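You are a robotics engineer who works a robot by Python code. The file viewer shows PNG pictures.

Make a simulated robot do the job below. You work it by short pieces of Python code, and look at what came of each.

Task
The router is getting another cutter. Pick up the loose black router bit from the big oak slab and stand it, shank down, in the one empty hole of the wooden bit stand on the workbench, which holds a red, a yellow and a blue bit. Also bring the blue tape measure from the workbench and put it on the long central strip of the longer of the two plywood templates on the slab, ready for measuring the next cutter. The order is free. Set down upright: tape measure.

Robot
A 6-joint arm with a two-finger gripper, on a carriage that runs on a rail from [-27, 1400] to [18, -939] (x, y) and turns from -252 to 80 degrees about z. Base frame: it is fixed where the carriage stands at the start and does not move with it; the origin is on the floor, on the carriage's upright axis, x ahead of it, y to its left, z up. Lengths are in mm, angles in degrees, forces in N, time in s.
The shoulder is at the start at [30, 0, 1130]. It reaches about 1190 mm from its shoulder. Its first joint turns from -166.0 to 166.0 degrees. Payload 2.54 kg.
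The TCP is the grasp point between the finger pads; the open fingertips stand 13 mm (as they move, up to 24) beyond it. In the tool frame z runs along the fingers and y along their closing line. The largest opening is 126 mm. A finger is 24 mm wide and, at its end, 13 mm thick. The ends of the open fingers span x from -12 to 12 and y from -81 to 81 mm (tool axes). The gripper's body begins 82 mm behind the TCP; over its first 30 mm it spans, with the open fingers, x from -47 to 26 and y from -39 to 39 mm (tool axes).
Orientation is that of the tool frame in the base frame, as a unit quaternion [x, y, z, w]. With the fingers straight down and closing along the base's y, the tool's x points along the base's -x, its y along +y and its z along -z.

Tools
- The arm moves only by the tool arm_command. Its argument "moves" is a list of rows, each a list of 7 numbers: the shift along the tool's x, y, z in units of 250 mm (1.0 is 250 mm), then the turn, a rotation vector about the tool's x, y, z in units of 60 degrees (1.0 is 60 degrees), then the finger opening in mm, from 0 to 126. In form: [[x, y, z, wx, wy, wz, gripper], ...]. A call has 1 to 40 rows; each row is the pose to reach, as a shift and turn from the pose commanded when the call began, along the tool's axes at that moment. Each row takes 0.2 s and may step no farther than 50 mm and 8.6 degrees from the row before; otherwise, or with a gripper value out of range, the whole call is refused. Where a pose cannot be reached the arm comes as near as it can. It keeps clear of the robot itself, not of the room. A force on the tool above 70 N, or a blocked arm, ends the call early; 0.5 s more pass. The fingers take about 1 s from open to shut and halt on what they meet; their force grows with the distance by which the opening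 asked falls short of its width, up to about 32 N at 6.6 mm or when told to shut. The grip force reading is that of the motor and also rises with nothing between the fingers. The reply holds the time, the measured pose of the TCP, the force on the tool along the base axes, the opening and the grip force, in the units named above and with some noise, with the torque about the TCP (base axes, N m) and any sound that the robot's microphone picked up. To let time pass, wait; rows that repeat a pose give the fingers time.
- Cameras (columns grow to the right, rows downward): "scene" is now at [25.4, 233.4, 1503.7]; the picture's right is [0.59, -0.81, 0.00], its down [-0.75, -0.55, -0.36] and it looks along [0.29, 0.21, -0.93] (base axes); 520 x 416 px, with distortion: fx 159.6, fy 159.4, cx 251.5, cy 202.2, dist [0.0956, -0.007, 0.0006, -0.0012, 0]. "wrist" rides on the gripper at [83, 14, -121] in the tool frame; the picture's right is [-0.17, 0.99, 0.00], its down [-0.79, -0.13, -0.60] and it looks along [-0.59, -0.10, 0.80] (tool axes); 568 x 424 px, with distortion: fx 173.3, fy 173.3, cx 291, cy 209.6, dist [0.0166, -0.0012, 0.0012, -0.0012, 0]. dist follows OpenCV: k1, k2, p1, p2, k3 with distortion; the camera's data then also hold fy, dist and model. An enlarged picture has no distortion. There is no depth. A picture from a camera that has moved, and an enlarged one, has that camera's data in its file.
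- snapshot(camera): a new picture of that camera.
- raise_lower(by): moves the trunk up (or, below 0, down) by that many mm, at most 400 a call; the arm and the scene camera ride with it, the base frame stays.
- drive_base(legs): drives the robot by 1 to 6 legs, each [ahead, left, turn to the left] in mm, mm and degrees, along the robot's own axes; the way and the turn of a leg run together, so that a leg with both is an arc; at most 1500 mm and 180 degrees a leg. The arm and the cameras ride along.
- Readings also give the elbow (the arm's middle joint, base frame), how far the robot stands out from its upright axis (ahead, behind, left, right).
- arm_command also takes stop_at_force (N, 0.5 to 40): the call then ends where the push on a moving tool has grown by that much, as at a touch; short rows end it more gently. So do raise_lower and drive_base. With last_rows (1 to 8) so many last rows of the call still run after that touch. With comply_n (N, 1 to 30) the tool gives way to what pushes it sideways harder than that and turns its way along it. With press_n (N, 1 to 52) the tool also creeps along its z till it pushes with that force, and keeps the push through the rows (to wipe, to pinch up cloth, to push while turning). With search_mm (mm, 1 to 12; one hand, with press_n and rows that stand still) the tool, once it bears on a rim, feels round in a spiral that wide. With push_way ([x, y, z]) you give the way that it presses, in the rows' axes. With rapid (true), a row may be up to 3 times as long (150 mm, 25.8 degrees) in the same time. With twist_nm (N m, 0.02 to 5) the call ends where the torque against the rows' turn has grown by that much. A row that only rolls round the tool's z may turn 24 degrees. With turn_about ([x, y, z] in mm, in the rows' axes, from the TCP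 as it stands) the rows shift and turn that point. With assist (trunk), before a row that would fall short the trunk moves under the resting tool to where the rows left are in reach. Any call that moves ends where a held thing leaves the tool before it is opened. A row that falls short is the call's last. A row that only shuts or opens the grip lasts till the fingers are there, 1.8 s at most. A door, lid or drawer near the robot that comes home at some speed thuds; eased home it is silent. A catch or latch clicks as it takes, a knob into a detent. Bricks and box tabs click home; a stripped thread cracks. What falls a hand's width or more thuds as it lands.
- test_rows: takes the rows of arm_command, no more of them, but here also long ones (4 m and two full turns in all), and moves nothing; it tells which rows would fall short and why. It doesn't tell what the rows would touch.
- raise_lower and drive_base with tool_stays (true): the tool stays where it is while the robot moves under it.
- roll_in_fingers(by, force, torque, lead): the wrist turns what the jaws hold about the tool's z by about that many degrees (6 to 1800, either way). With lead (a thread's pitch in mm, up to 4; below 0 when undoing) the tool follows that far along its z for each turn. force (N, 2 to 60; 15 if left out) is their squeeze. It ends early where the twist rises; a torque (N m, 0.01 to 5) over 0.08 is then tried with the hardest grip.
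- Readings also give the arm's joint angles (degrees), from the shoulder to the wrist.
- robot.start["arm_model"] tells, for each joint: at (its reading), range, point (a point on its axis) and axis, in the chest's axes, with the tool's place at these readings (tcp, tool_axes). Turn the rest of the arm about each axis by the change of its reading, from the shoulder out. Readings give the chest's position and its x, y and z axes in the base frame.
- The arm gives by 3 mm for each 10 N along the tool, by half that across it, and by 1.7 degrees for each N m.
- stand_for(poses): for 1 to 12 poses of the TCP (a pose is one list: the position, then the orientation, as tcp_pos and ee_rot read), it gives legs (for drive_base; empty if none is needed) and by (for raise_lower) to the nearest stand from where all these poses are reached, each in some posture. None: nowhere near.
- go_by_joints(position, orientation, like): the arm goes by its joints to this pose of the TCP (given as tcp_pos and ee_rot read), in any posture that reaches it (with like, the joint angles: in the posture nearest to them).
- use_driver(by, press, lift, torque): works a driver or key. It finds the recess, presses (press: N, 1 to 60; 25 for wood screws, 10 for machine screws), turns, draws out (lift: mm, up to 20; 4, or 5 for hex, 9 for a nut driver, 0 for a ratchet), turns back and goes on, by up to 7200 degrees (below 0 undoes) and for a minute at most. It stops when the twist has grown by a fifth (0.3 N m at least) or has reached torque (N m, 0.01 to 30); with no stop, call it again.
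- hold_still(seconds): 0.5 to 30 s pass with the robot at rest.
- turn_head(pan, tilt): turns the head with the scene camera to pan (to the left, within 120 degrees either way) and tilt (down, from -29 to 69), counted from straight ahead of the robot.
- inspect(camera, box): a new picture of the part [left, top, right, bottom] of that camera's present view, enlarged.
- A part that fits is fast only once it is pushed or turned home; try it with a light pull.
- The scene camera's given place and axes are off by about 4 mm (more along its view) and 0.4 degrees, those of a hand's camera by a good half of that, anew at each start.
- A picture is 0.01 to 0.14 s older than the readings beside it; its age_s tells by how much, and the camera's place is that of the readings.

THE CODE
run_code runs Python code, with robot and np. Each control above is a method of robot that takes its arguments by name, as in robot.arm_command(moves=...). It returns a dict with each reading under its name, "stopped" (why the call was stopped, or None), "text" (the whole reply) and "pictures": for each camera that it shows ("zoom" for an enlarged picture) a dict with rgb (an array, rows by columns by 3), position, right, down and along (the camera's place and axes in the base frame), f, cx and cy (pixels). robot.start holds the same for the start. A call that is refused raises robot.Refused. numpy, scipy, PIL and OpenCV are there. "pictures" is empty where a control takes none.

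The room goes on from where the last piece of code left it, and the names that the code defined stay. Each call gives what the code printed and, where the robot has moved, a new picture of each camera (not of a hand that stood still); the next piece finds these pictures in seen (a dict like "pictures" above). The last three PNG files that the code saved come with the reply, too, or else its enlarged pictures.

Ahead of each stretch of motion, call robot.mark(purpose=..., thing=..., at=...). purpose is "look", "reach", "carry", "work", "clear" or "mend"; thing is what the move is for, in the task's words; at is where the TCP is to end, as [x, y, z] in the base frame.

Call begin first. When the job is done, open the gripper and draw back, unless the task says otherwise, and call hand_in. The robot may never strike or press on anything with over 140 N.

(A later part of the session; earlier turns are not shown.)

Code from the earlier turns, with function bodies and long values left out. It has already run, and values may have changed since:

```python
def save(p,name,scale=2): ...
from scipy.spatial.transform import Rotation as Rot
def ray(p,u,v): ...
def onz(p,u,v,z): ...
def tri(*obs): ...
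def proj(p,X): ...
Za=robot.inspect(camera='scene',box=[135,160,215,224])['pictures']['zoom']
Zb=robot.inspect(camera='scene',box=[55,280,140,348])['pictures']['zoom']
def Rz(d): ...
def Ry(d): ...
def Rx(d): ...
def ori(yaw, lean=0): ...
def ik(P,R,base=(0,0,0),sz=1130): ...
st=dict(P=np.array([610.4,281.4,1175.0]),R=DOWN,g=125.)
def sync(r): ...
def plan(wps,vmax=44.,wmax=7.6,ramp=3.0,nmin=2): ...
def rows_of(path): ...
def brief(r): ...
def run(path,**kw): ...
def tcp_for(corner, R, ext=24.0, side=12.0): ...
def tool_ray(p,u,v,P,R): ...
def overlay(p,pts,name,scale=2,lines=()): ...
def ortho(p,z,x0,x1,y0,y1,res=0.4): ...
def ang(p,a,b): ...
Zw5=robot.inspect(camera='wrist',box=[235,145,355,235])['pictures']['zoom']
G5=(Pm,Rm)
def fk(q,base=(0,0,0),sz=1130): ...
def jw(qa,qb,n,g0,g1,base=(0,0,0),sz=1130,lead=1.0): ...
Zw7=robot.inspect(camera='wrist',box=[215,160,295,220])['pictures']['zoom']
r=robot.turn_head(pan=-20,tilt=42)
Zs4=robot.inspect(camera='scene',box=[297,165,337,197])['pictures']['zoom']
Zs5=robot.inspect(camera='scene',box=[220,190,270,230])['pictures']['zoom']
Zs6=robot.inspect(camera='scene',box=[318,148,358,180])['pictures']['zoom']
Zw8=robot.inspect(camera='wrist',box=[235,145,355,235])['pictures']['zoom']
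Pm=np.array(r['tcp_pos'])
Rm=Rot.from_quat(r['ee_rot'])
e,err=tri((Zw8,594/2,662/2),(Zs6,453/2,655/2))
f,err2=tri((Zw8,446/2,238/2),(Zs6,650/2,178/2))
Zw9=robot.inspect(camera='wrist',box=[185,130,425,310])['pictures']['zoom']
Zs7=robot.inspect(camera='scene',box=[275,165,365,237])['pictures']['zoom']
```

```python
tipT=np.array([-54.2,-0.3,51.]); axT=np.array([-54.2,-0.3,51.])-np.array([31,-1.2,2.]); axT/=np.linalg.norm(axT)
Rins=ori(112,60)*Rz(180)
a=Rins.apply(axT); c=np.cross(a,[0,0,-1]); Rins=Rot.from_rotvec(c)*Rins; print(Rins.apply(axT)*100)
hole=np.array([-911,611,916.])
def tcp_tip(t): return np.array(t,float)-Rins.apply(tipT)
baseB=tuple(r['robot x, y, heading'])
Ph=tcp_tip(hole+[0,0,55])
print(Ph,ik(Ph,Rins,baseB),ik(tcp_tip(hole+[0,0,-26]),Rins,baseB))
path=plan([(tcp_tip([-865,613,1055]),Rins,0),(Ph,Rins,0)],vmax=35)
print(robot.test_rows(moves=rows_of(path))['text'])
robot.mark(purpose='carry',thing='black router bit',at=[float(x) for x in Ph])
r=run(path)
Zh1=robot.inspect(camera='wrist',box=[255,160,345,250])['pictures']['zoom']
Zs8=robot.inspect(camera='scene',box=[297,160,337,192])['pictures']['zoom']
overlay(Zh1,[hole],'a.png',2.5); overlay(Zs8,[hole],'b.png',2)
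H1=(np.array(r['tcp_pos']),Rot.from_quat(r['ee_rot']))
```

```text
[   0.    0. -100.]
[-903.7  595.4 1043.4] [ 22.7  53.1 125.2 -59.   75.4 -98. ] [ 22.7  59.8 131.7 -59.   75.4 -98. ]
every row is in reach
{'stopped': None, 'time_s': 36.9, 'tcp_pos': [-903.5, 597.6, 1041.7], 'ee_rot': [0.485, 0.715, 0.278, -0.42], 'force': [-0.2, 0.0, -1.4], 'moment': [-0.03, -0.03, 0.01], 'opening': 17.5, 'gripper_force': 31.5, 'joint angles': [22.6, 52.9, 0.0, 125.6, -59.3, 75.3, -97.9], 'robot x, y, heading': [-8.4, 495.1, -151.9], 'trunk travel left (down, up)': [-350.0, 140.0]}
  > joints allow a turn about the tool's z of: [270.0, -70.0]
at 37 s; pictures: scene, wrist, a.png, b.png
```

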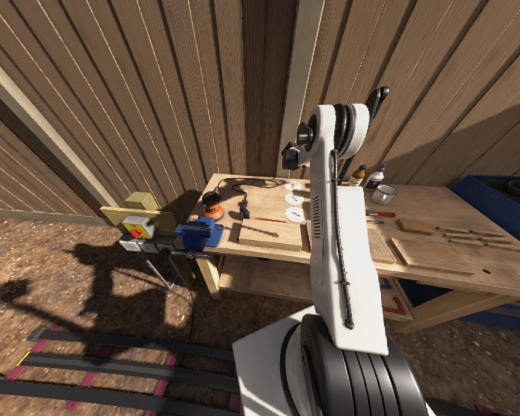

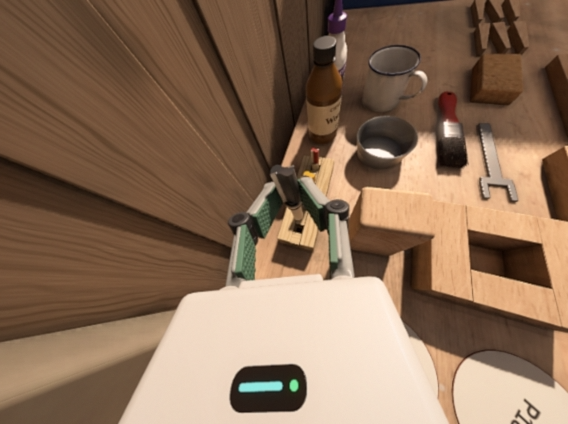

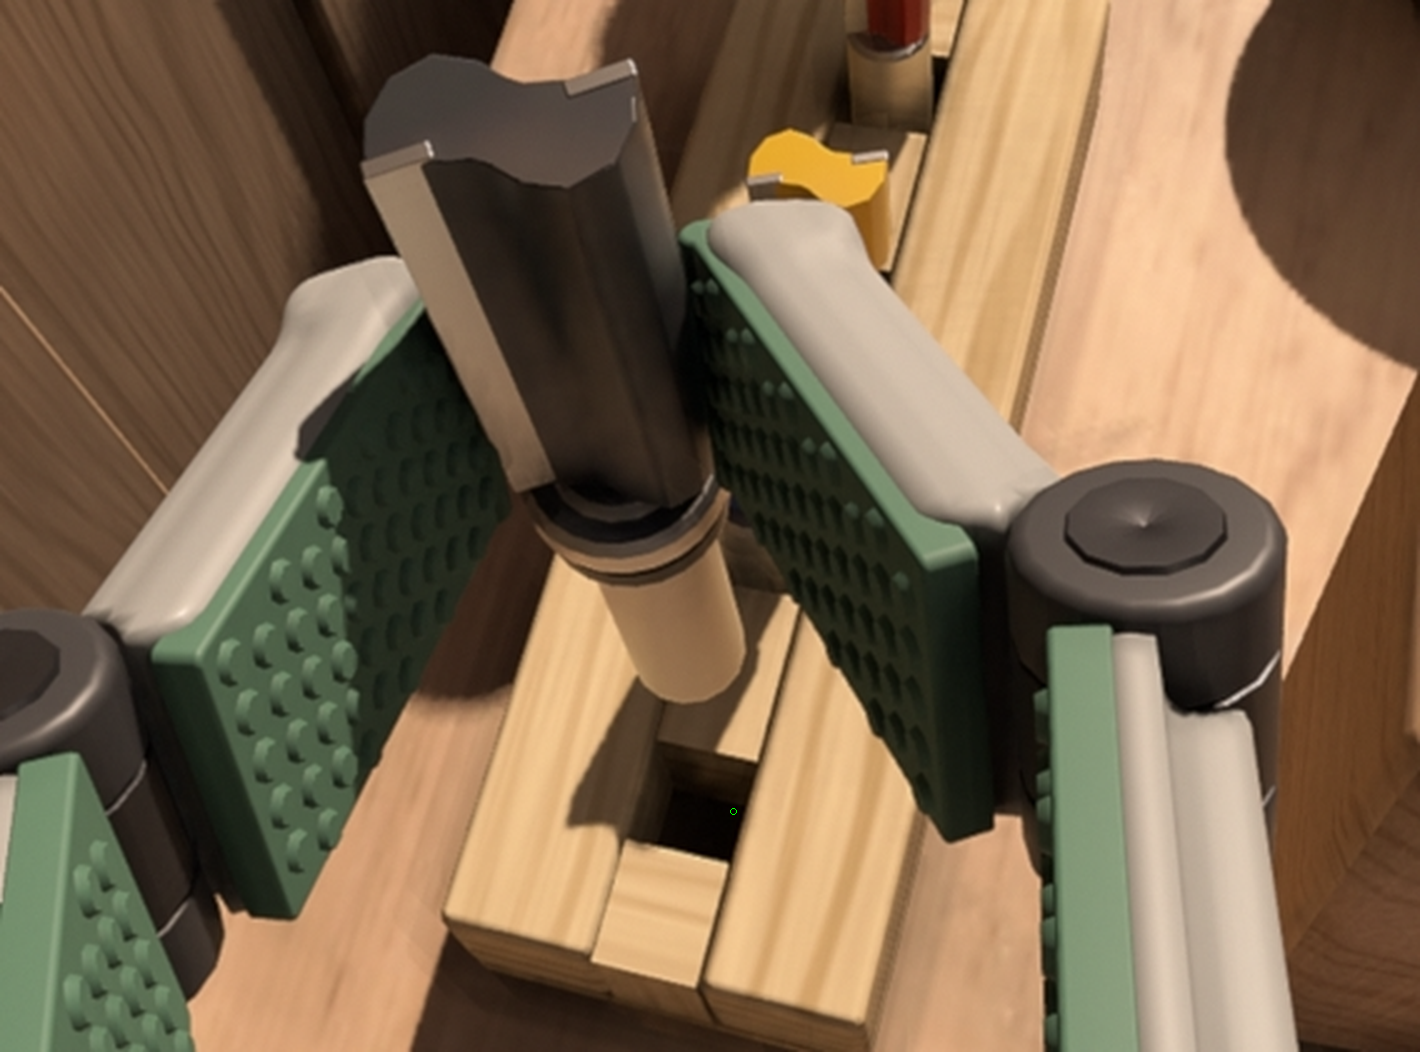

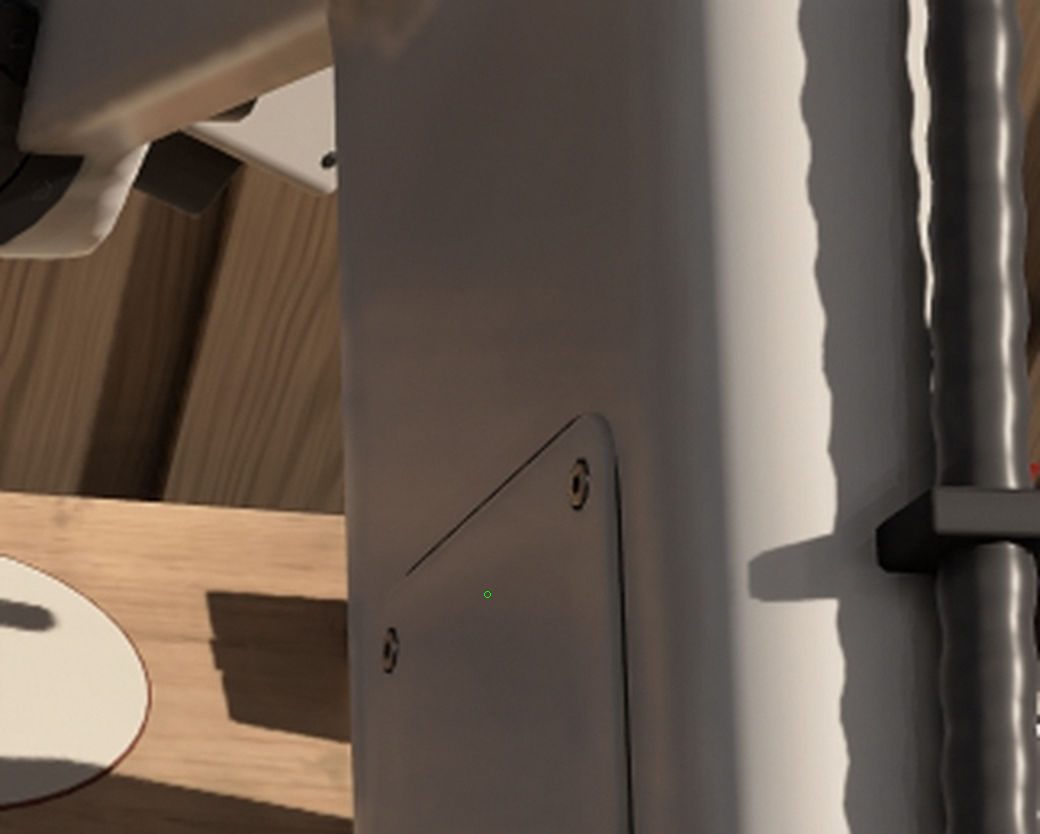

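```python
hw=[(624,840),(728,861),(759,760),(659,740)]; hs=[(453,447),(460,482),(518,485),(508,449)]
for a,b in zip(hw,hs): print(tri((Zh1,a[0]/2.5-.3,a[1]/2.5-.3),(Zs4,b[0]/2,b[1]/2)))
print('stand corner',tri((Zh1,444/2.5,915/2.5),(Zw9,252/2.5,550/2.5)),'yellow',tri((Zh1,819/2.5,170/2.5),(Zw7,518/2,388/2)))
for z in (910,914,918):
    H=np.array([onz(Zh1,u/2.5-.3,v/2.5-.3,z) for u,v in hw]); print(z,H.mean(0),np.linalg.norm(H-np.roll(H,1,0),axis=1))
Zh1b=robot.inspect(camera='wrist',box=[283,200,313,240])['pictures']['zoom']
Pm,Rm=H1
t=Pm+Rm.apply(tipT); print(t,Rm.apply(axT)*100)
th=np.linspace(0,2*np.pi,40); circ=np.stack([np.cos(th),np.sin(th),0*th],1)
overlay(Zh1b,[t],'a.png',2.5,[t+6*circ])
```

```text
(array([-924.8,  605.2,  911.7]), [0.7, 0.7])
(array([-910.7,  605.8,  910.8]), [0.2, 0.2])
(array([-910.4,  620. ,  911.5]), [0.0, 0.0])
(array([-924.1,  619.1,  913. ]), [0.1, 0.1])
stand corner (array([-947.9,  589.4,  902.9]), [0.4, 0.4]) yellow (array([-919.5,  693.7,  940.3]), [0.9, 0.9])
910 [-917.9  612.8  910. ] [14.9 14.5 14.7 14.2]
914 [-917.1  611.7  914. ] [14.6 14.3 14.5 14. ]
918 [-916.3  610.6  918. ] [14.4 14.1 14.2 13.7]
[-911.1  613.6  969.4] [  -0.3    0.6 -100. ]
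at 37 s; pictures: a.png
```

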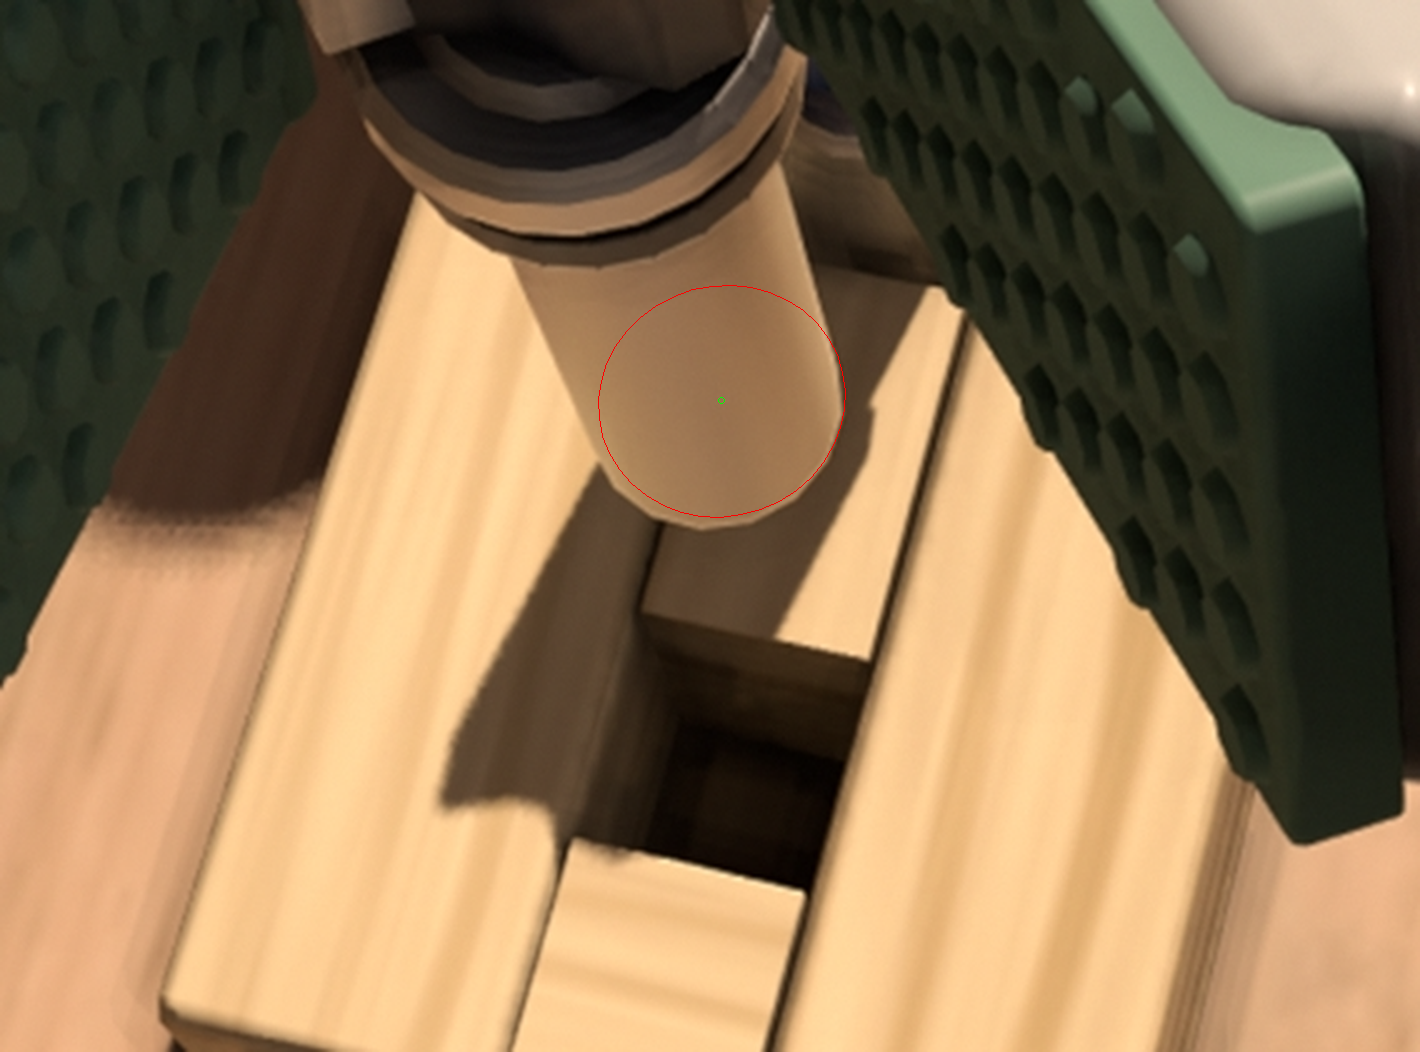

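```python
hole=np.array([-917.6,612.4,911.])
tipT=tipT+Rm.inv().apply(onz(Zh1b,716/2.5-.5,406/2.5-.5,t[2])-t); t=Pm+Rm.apply(tipT); print(tipT,t)
d=hole+[0,0,7]-t
P1=st['P']+d
robot.mark(purpose='carry',thing='black router bit',at=[float(x) for x in P1])
r=run(plan([(st['P']+d*[0.8,0.8,0.45],Rins,0),(P1,Rins,0)],vmax=16))
def look_tip(name):
    z=robot.inspect(camera='wrist',box=[281,196,313,230])['pictures']['zoom']
    return z
Zh2=look_tip('a')
Pm,Rm=np.array(r['tcp_pos']),Rot.from_quat(r['ee_rot']); t=Pm+Rm.apply(tipT); print(t,Rm.apply(axT)*100)
sq=np.array([[-1,-1,0],[1,-1,0],[1,1,0],[-1,1,0],[-1,-1,0]])*7.25
overlay(Zh2,[t],'a.png',2.5,[t+6.2*circ,hole+sq])
Zh2w=robot.inspect(camera='wrist',box=[255,160,345,250])['pictures']['zoom']; save(Zh2w,'b.png',2.5)
```

```text
[-54.3  -0.6  50.8] [-911.3  613.3  969.4]
{'stopped': None, 'time_s': 38.7, 'tcp_pos': [-909.8, 597.4, 991.3], 'ee_rot': [0.485, 0.715, 0.278, -0.42], 'force': [0.6, -0.5, -0.6], 'moment': [-0.01, -0.01, -0.02], 'opening': 17.5, 'gripper_force': 32.1, 'joint angles': [22.6, 57.9, 0.0, 129.1, -59.3, 75.3, -97.9], 'robot x, y, heading': [-8.4, 495.1, -151.9], 'trunk travel left (down, up)': [-350.0, 140.0]}
  > joints allow a turn about the tool's z of: [270.0, -70.0]
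[-917.6  613.1  919. ] [  -0.3    0.6 -100. ]
at 39 s; pictures: scene, wrist, a.png, b.png
```

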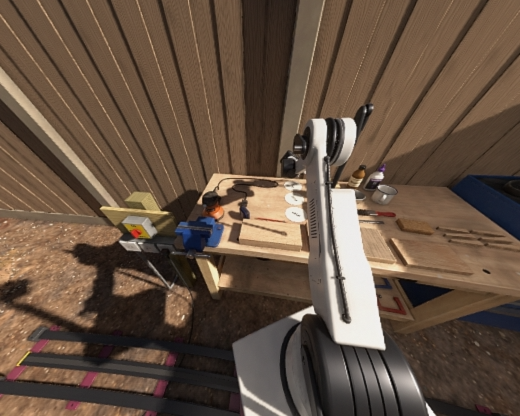

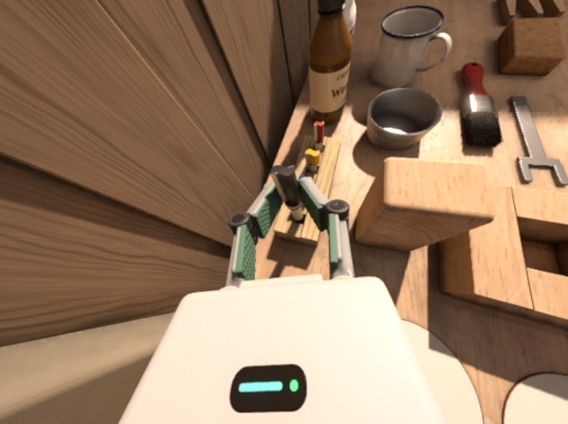

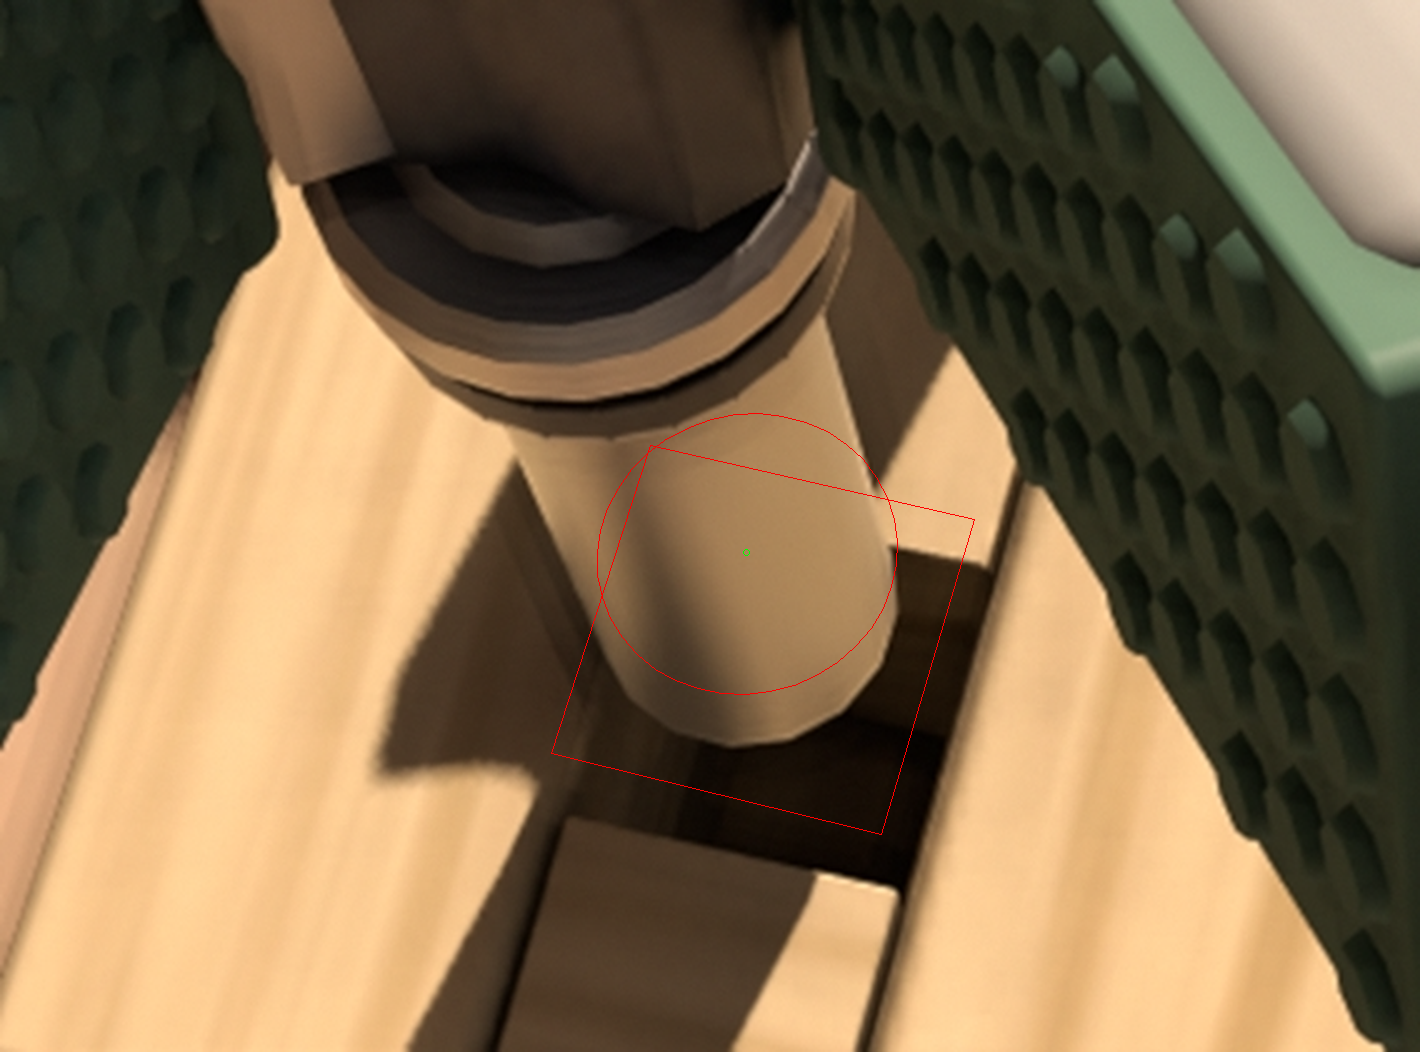

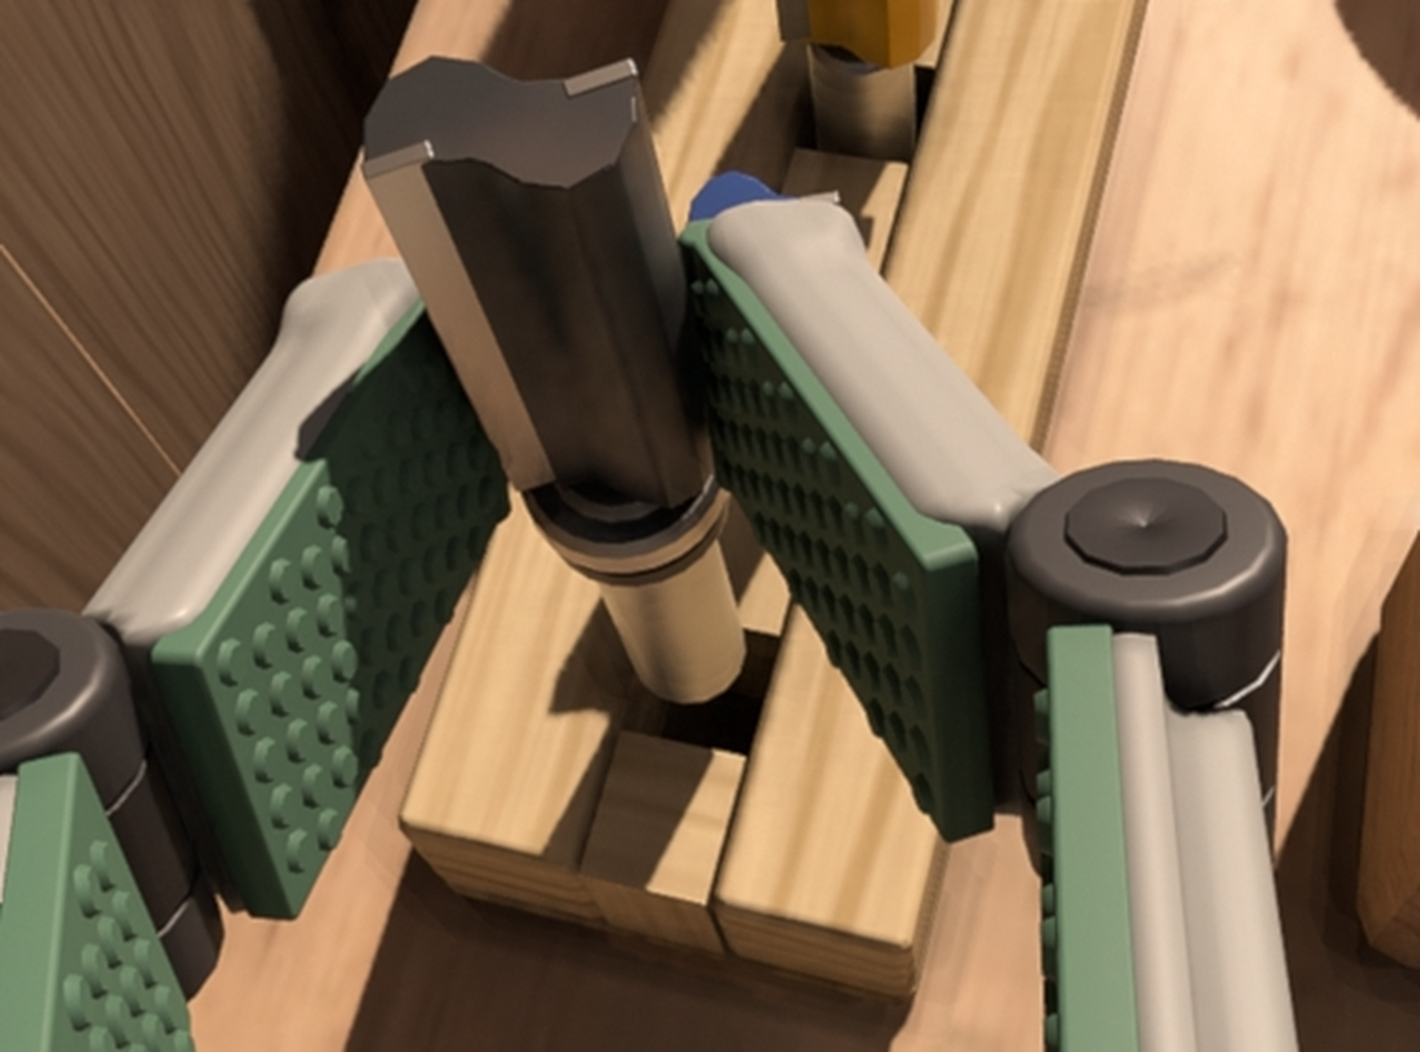

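```python
def f25(u,v): return (u/2.5-.3,v/2.5-.3)
c1=[(573,838),(806,893),(871,662)]; c2=[(566,816),(899,888),(992,567)]
for a,b in zip(c1,c2): print(tri((Zh1b,*f25(*a)),(Zh2,*f25(*b))))
print(Zh1b['position'],Zh2['position'],Zh2w['position'],Zh1['position'])
np.set_printoptions(precision=4); print(Zh1b['along'],Zh1['along'],Zh2['along'],Zh2w['along']); np.set_printoptions(precision=2)
for z in (906,909,912,915):
    A1=np.array([onz(Zh1b,*f25(*a),z) for a in c1]); A2=np.array([onz(Zh2,*f25(*a),z) for a in c2])
    tp=onz(Zh2,*f25(750,603),919)
    print(z,np.linalg.norm(np.diff(A1,axis=0),axis=1),np.linalg.norm(np.diff(A2,axis=0),axis=1),(A2[0]+A2[2])/2-tp)
print('shank dia',np.linalg.norm(onz(Zh2,*f25(602,603),919)-onz(Zh2,*f25(899,603),919)))
```

```text
(array([-933.6,  614.2,  870.9]), [0.4, 0.4])
(array([-915.9,  613.5,  875.4]), [0.6, 0.6])
(array([-914.9,  628.4,  881.5]), [0.7, 0.7])
[-865.5  542.9 1173.4] [-871.6  541.1 1122.5] [-871.6  541.1 1122.5] [-865.5  542.9 1173.4]
[-0.254   0.337  -0.9066] [-0.254   0.337  -0.9066] [-0.2527  0.336  -0.9074] [-0.2527  0.336  -0.9074]
906 [14.75 15.03] [14.78 15.02] [ -0.48   0.86 -13.  ]
909 [14.58 14.86] [14.57 14.81] [  0.15  -0.12 -10.  ]
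912 [14.42 14.7 ] [14.37 14.6 ] [ 0.78 -1.1  -7.  ]
915 [14.25 14.53] [14.16 14.39] [ 1.41 -2.08 -4.  ]
shank dia 12.215561569732102
at 39 s; pictures: none, as the robot has not moved
```

```python
P0=st['P'].copy(); P2=P0+[0.35,-0.4,-38]
path=[(P0+[0.35,-0.4,-dz],Rins,0) for dz in (2.5,5.5,8.5,11.5,15,19,23,26.5,29.5,32.5,35,37,38)]
robot.mark(purpose='carry',thing='black router bit',at=[float(x) for x in P0+[0.35,-0.4,-32]])
r=run(path,stop_at_force=3.5)
Pm,Rm=np.array(r['tcp_pos']),Rot.from_quat(r['ee_rot']); t=Pm+Rm.apply(tipT); print(t)
Zh3=robot.inspect(camera='wrist',box=[255,160,345,250])['pictures']['zoom']; save(Zh3,'a.png',2.5)
```

```text
{'stopped': "stopped in row 12: the force on the tool changed by as much as was asked; the commanded pose now lies on the row's line, as far along as the tool got", 'time_s': 41.7, 'tcp_pos': [-909.3, 596.6, 959.4], 'ee_rot': [0.485, 0.715, 0.278, -0.419], 'force': [0.0, 0.4, 0.3], 'moment': [-0.01, 0.04, 0.0], 'opening': 17.5, 'gripper_force': 31.8, 'joint angles': [22.6, 60.6, 0.0, 131.4, -59.4, 75.3, -97.9], 'robot x, y, heading': [-8.4, 495.1, -151.9], 'trunk travel left (down, up)': [-350.0, 140.0]}
  > joints allow a turn about the tool's z of: [270.0, -70.0]
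  > stopped in row 12: the force on the tool changed by as much as was asked; the commanded pose now lies on the row's line, as far along as the tool got
[-916.95  612.19  887.09]
at 42 s; pictures: scene, wrist, a.png
```

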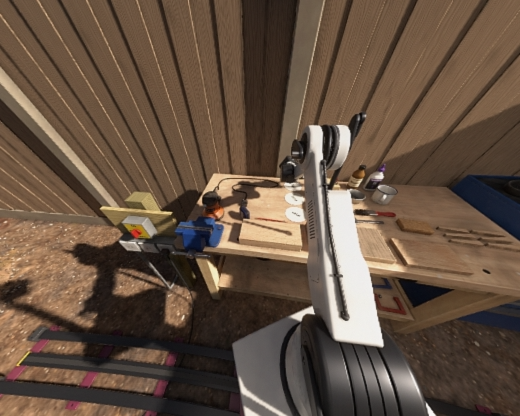

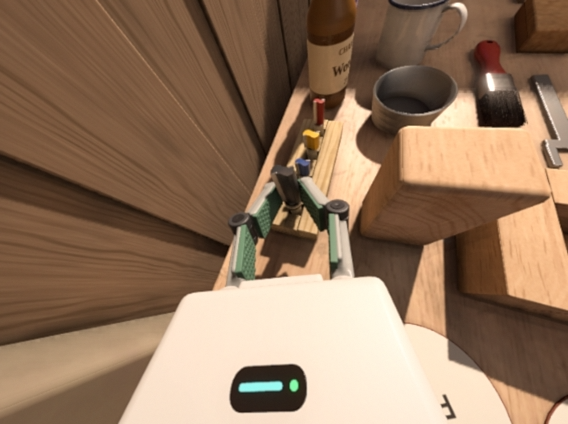

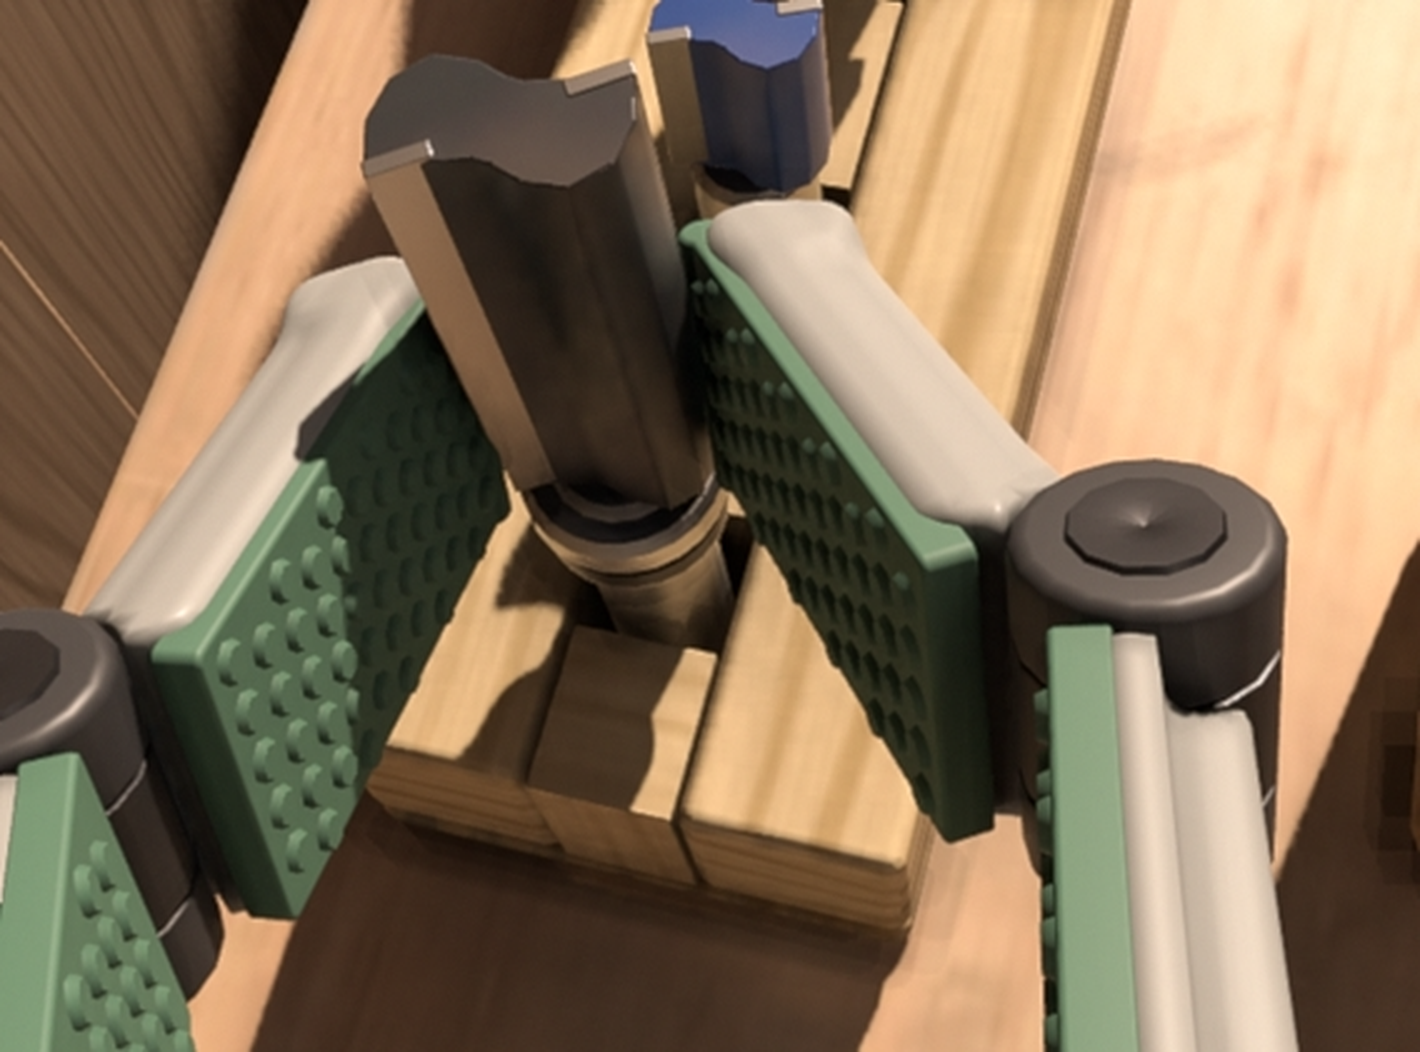

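```python
Rn=st['R']; P0=st['P'].copy()
back=-Rn.apply([0,0,1])
Pb=P0+back*60+[0,0,30]
robot.mark(purpose='clear',thing='black router bit',at=[float(x) for x in Pb])
path=[(P0,Rn,24),(P0,Rn,34),(P0,Rn,40)]
st['g']=40
path+=plan([(P0+back*25+[0,0,3],Rn,44),(Pb,Rn,50)],vmax=25)
r=run(path)
Zh4=robot.inspect(camera='wrist',box=[235,120,355,240])['pictures']['zoom']; save(Zh4,'a.png',2.5)
for z in (945,955,965):
    a,b=onz(Zs5,455/2,340/2,z),onz(Zs5,578/2,483/2,z); c,d=onz(Zb,335/2,440/2,z),onz(Zb,605/2,378/2,z)
    print(z,a,b,c,d,np.degrees(np.arctan2(*(b-a)[1::-1])),np.degrees(np.arctan2(*(d-c)[1::-1])))
print('board corner',[onz(Zs5,483/2,600/2,z) for z in (915,925,935)],'plug',onz(Zs5,548/2,350/2,885),onz(Zs5,440/2,325/2,885),'pencil',onz(Zs5,712/2,584/2,888),'sander',onz(Zs5,88/2,480/2,890))
Zs9=robot.inspect(camera='scene',box=[175,170,315,265])['pictures']['zoom']; save(Zs9,'b.png',2.5)
```

```text
{'stopped': None, 'time_s': 44.5, 'tcp_pos': [-888.8, 548.5, 1020.0], 'ee_rot': [0.485, 0.715, 0.277, -0.42], 'force': [0.1, -0.4, 0.0], 'moment': [0.0, 0.02, 0.01], 'opening': 48.5, 'gripper_force': 0.3, 'joint angles': [18.9, 53.9, 0.0, 128.5, -59.7, 78.4, -96.0], 'robot x, y, heading': [-8.4, 495.1, -151.9], 'trunk travel left (down, up)': [-350.0, 140.0]}
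  > joints allow a turn about the tool's z of: [260.0, -70.0]
945 [-590.56  178.89  945.  ] [-544.54  218.4   945.  ] [-586.94  184.79  945.  ] [-543.03  226.05  945.  ] 40.652203598981686 43.217085845162956
955 [-580.27  181.24  955.  ] [-535.03  220.09  955.  ] [-578.13  186.29  955.  ] [-534.96  226.86  955.  ] 40.65220359898173 43.21708584516294
965 [-569.98  183.59  965.  ] [-525.52  221.77  965.  ] [-569.33  187.8   965.  ] [-526.89  227.67  965.  ] 40.65220359898176 43.217085845162906
board corner [array([-529.67,  196.28,  915.  ]), array([-520.85,  198.23,  925.  ]), array([-512.04,  200.19,  935.  ])] plug [-651.98  191.61  885.  ] [-657.8   159.39  885.  ] pencil [-567.49  249.39  888.  ] sander [-579.26   78.17  890.  ]
at 45 s; pictures: scene, wrist, a.png, b.png
```

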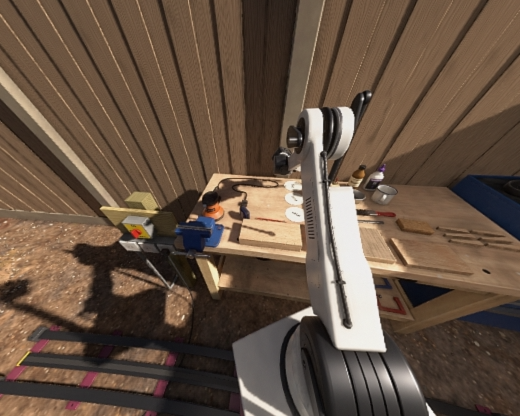

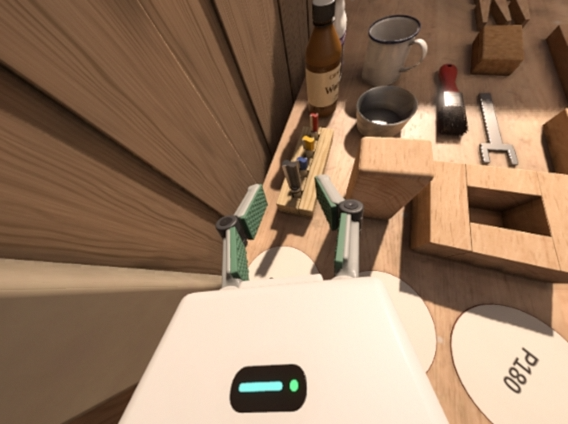

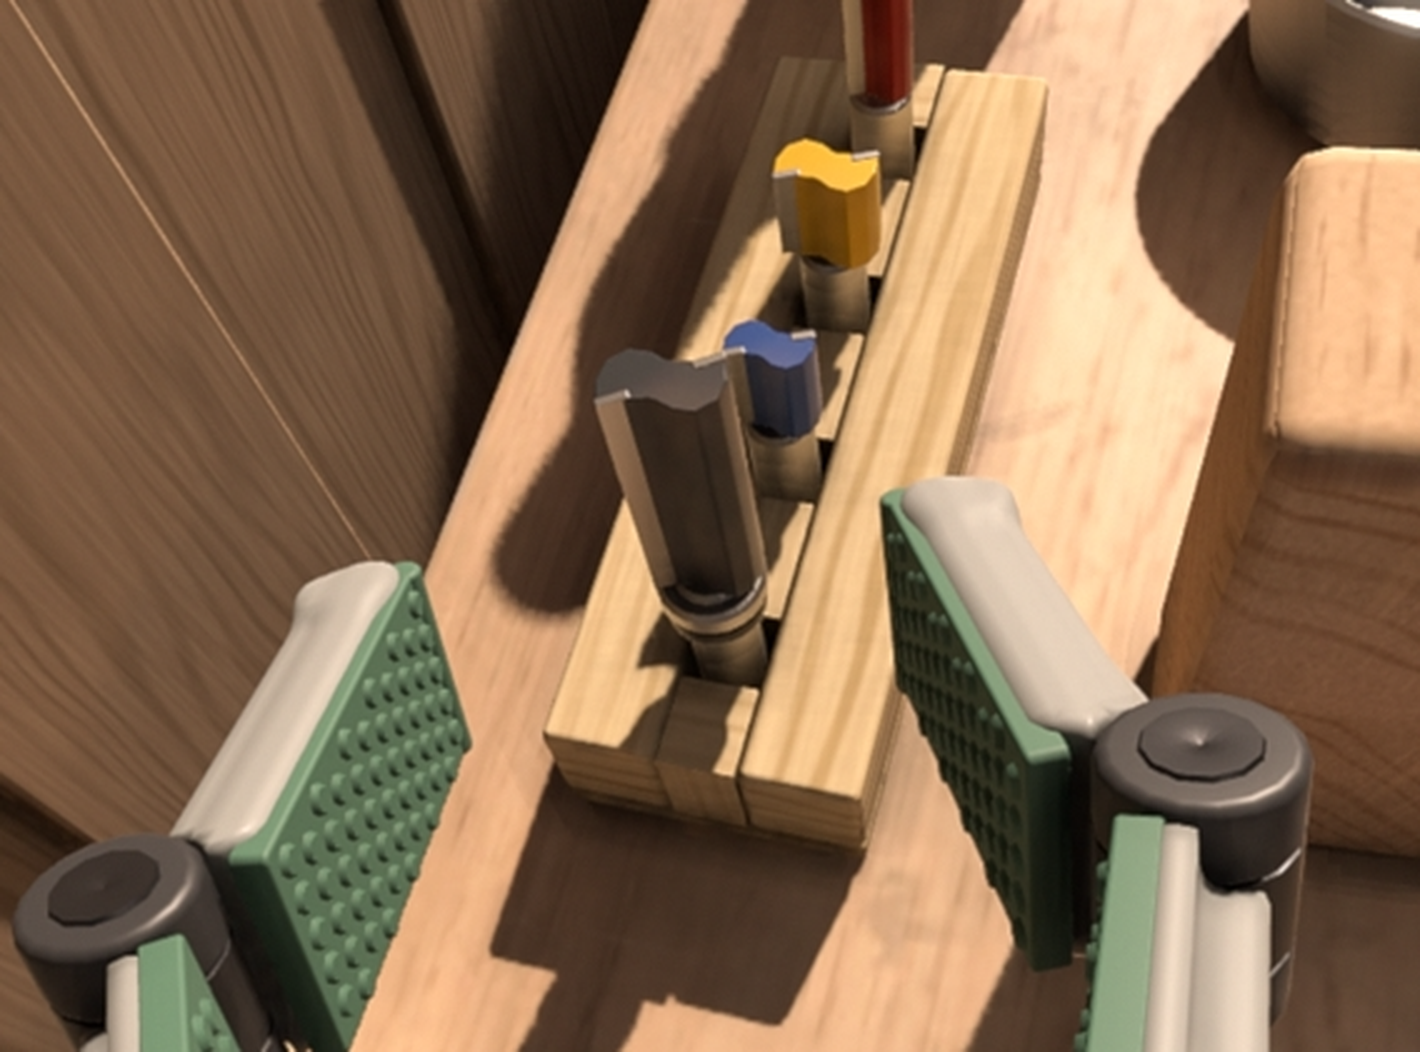

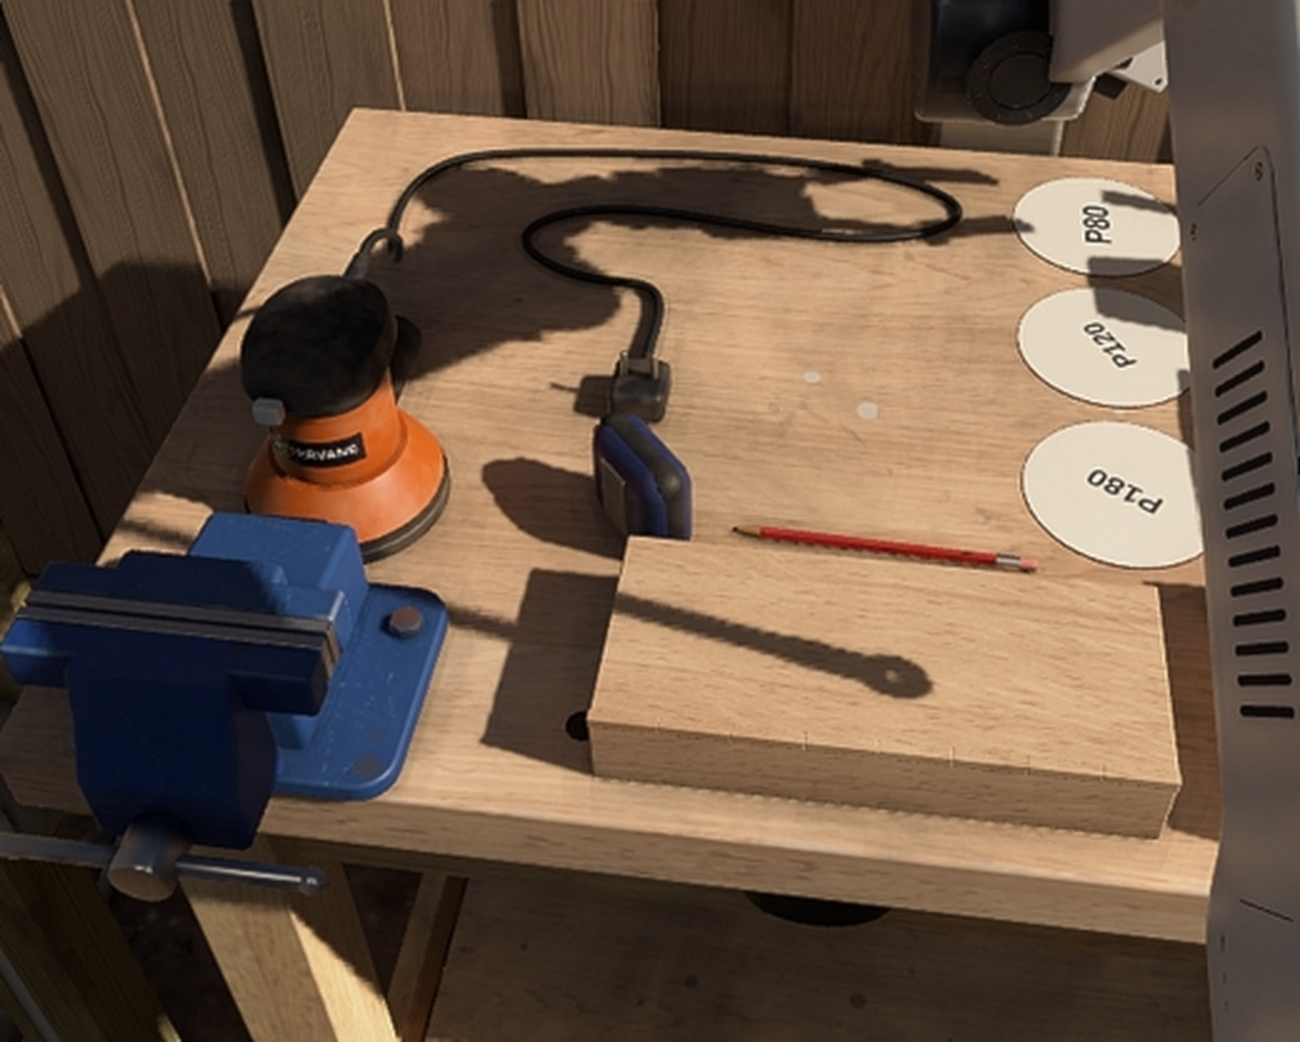

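```python
Rt=ori(-138.5,0); Pt=np.array([-560,202,1045.])
qa=ik(st['P'],st['R'],baseB); qb=ik(Pt,Rt,baseB); print(qa,qb)
wps=jw(qa,qb,10,50,64,baseB)
wps=[(P+[0,0,25*np.sin(np.pi*(i+1)/10)],R,g) for i,(P,R,g) in enumerate(wps)]
path=plan(wps)
for P,R,g in path[::2]: print(P,P+R.apply([83,14,-121]))
tr=robot.test_rows(moves=rows_of(path))['text']; print(len(path),tr)
if 'every row' in tr:
    robot.mark(purpose='reach',thing='blue tape measure',at=[float(x) for x in Pt])
    r=run(path)
    Wt=robot.snapshot(camera='wrist')['pictures']['wrist']
    c=proj(Wt,[-560,202,925])[0]; print(c)
    Zt1=robot.inspect(camera='wrist',box=[int(c[0]-70),int(c[1]-52),int(c[0]+70),int(c[1]+53)])['pictures']['zoom']
    overlay(Zt1,[[-560,202,952]],'a.png',2.5)
```

```text
[ 19.16  54.21 128.34 -59.72  78.42 -96.1 ] [  0.12  23.   129.21   0.    90.   -13.52]
[-887.84  545.02 1019.58] [-849.01  492.74 1151.81]
[-866.    505.47 1025.91] [-818.29  471.47 1161.17]
[-831.65  452.17 1033.78] [-774.21  440.35 1169.01]
[-789.94  397.45 1039.95] [-724.68  404.85 1171.91]
[-740.44  342.59 1043.57] [-669.54  365.27 1170.79]
[-683.12  289.22 1044.61] [-609.07  322.96 1167.51]
[-618.39  239.26 1044.43] [-544.18  280.2  1165.02]
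[-564.7   204.75 1044.9 ] [-493.02  248.99 1165.86]
16 every row is in reach
{'stopped': None, 'time_s': 49.0, 'tcp_pos': [-562.7, 202.0, 1047.9], 'ee_rot': [0.936, 0.352, 0.001, 0.003], 'force': [-0.9, -0.2, 0.4], 'moment': [-0.01, -0.02, 0.04], 'opening': 62.1, 'gripper_force': 0.0, 'joint angles': [0.1, 23.0, 0.0, 128.6, 0.4, 90.0, -13.4], 'robot x, y, heading': [-8.4, 495.1, -151.9], 'trunk travel left (down, up)': [-350.0, 140.0]}
  > joints allow a turn about the tool's z of: [180.0, -150.0]
[291.14 152.71]
at 49 s; pictures: scene, wrist, a.png
```

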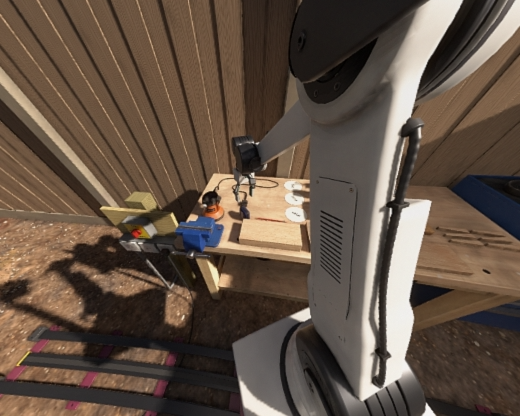

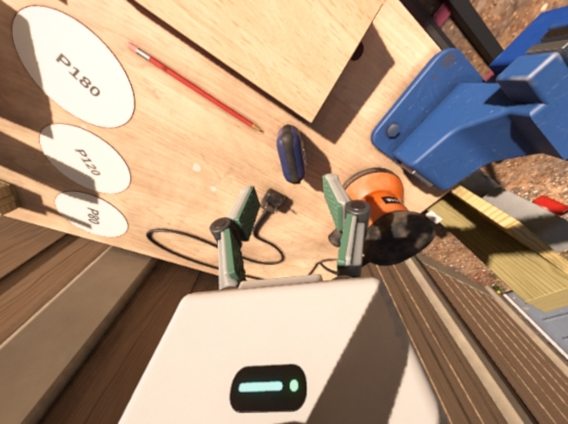

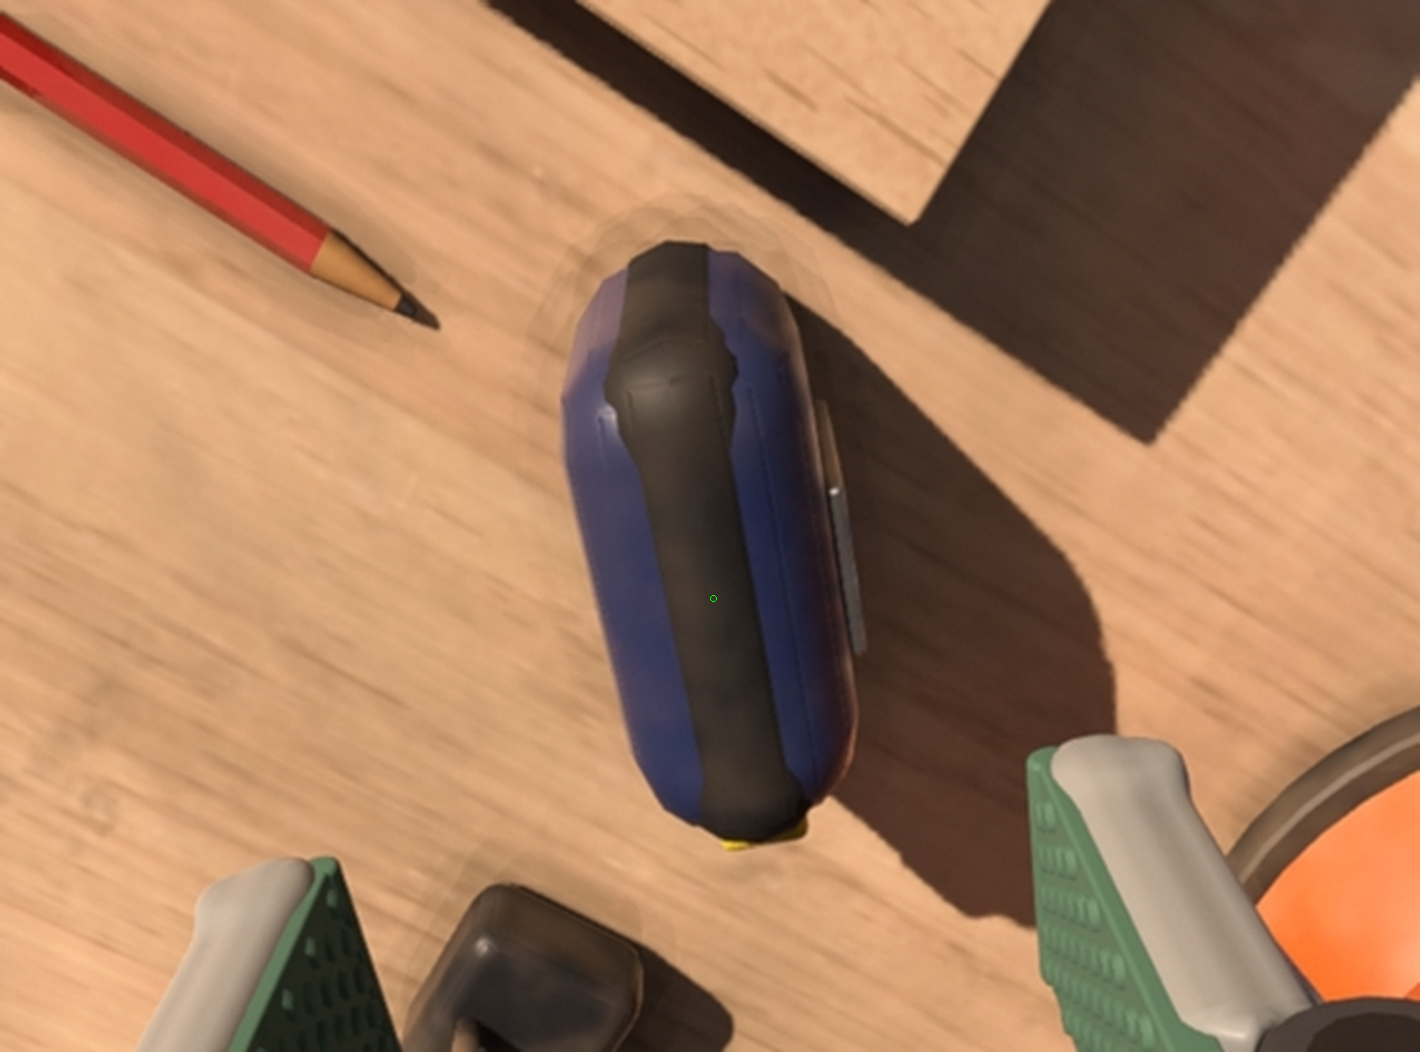

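```python
Pm,Rm=np.array(r['tcp_pos']),Rot.from_quat(r['ee_rot'])
for n,(a,b,c,d) in dict(topnear=(672,385,575,483),clipnear=(835,490,471,483),clipfar=(860,650,424,430),board=(913,224,483,600),pencil=(402,303,715,584),topfar=(750,790,455,340)).items():
    X,e=tri((Zt1,*f25(a,b)),(Zs5,c/2,d/2)); print(n,X,e,Rt.inv().apply(X-Pm))
for z in (925,940):
    print(z,[Rt.inv().apply(onz(Zt1,*f25(u,v),z)-Pm) for u,v in [(565,460),(635,750),(810,400),(857,715)]])
print('ridge',[Rt.inv().apply(onz(Zt1,*f25(u,v),955)-Pm) for u,v in [(672,385),(690,480),(738,740),(755,840)]])
Zs10=robot.inspect(camera='scene',box=[220,185,270,225])['pictures']['zoom']; overlay(Zs10,[Pm],'a.png',2)
```

```text
topnear [-541.31  218.81  948.27] [0.6, 0.6] [27.16  1.59 99.63]
clipnear [-542.72  193.04  942.66] [1.2, 1.2] [  9.02  19.95 105.24]
clipfar [-558.72  178.1   943.01] [1.3, 1.3] [-12.86  20.54 104.89]
board [-513.02  201.08  933.69] [1.1, 1.1] [ 36.6   33.61 114.21]
pencil [-565.1   251.37  891.03] [0.9, 0.9] [ 30.92 -38.56 156.87]
topfar [-579.08  182.93  955.55] [1.5, 1.5] [-24.91   3.43  92.35]
925 [array([ 14.55, -16.37, 122.9 ]), array([-29.28, -15.28, 122.9 ]), array([ 16.65,  17.7 , 122.9 ]), array([-29.41,  18.54, 122.9 ])]
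940 [array([ 18.75, -14.52, 107.9 ]), array([-22.39, -13.49, 107.9 ]), array([ 20.72,  17.46, 107.9 ]), array([-22.5 ,  18.24, 107.9 ])]
ridge [array([29.21,  1.52, 92.9 ]), array([18.07,  1.68, 92.9 ]), array([-16.42,   2.  ,  92.9 ]), array([-31.49,   1.94,  92.9 ])]
at 49 s; pictures: a.png
```

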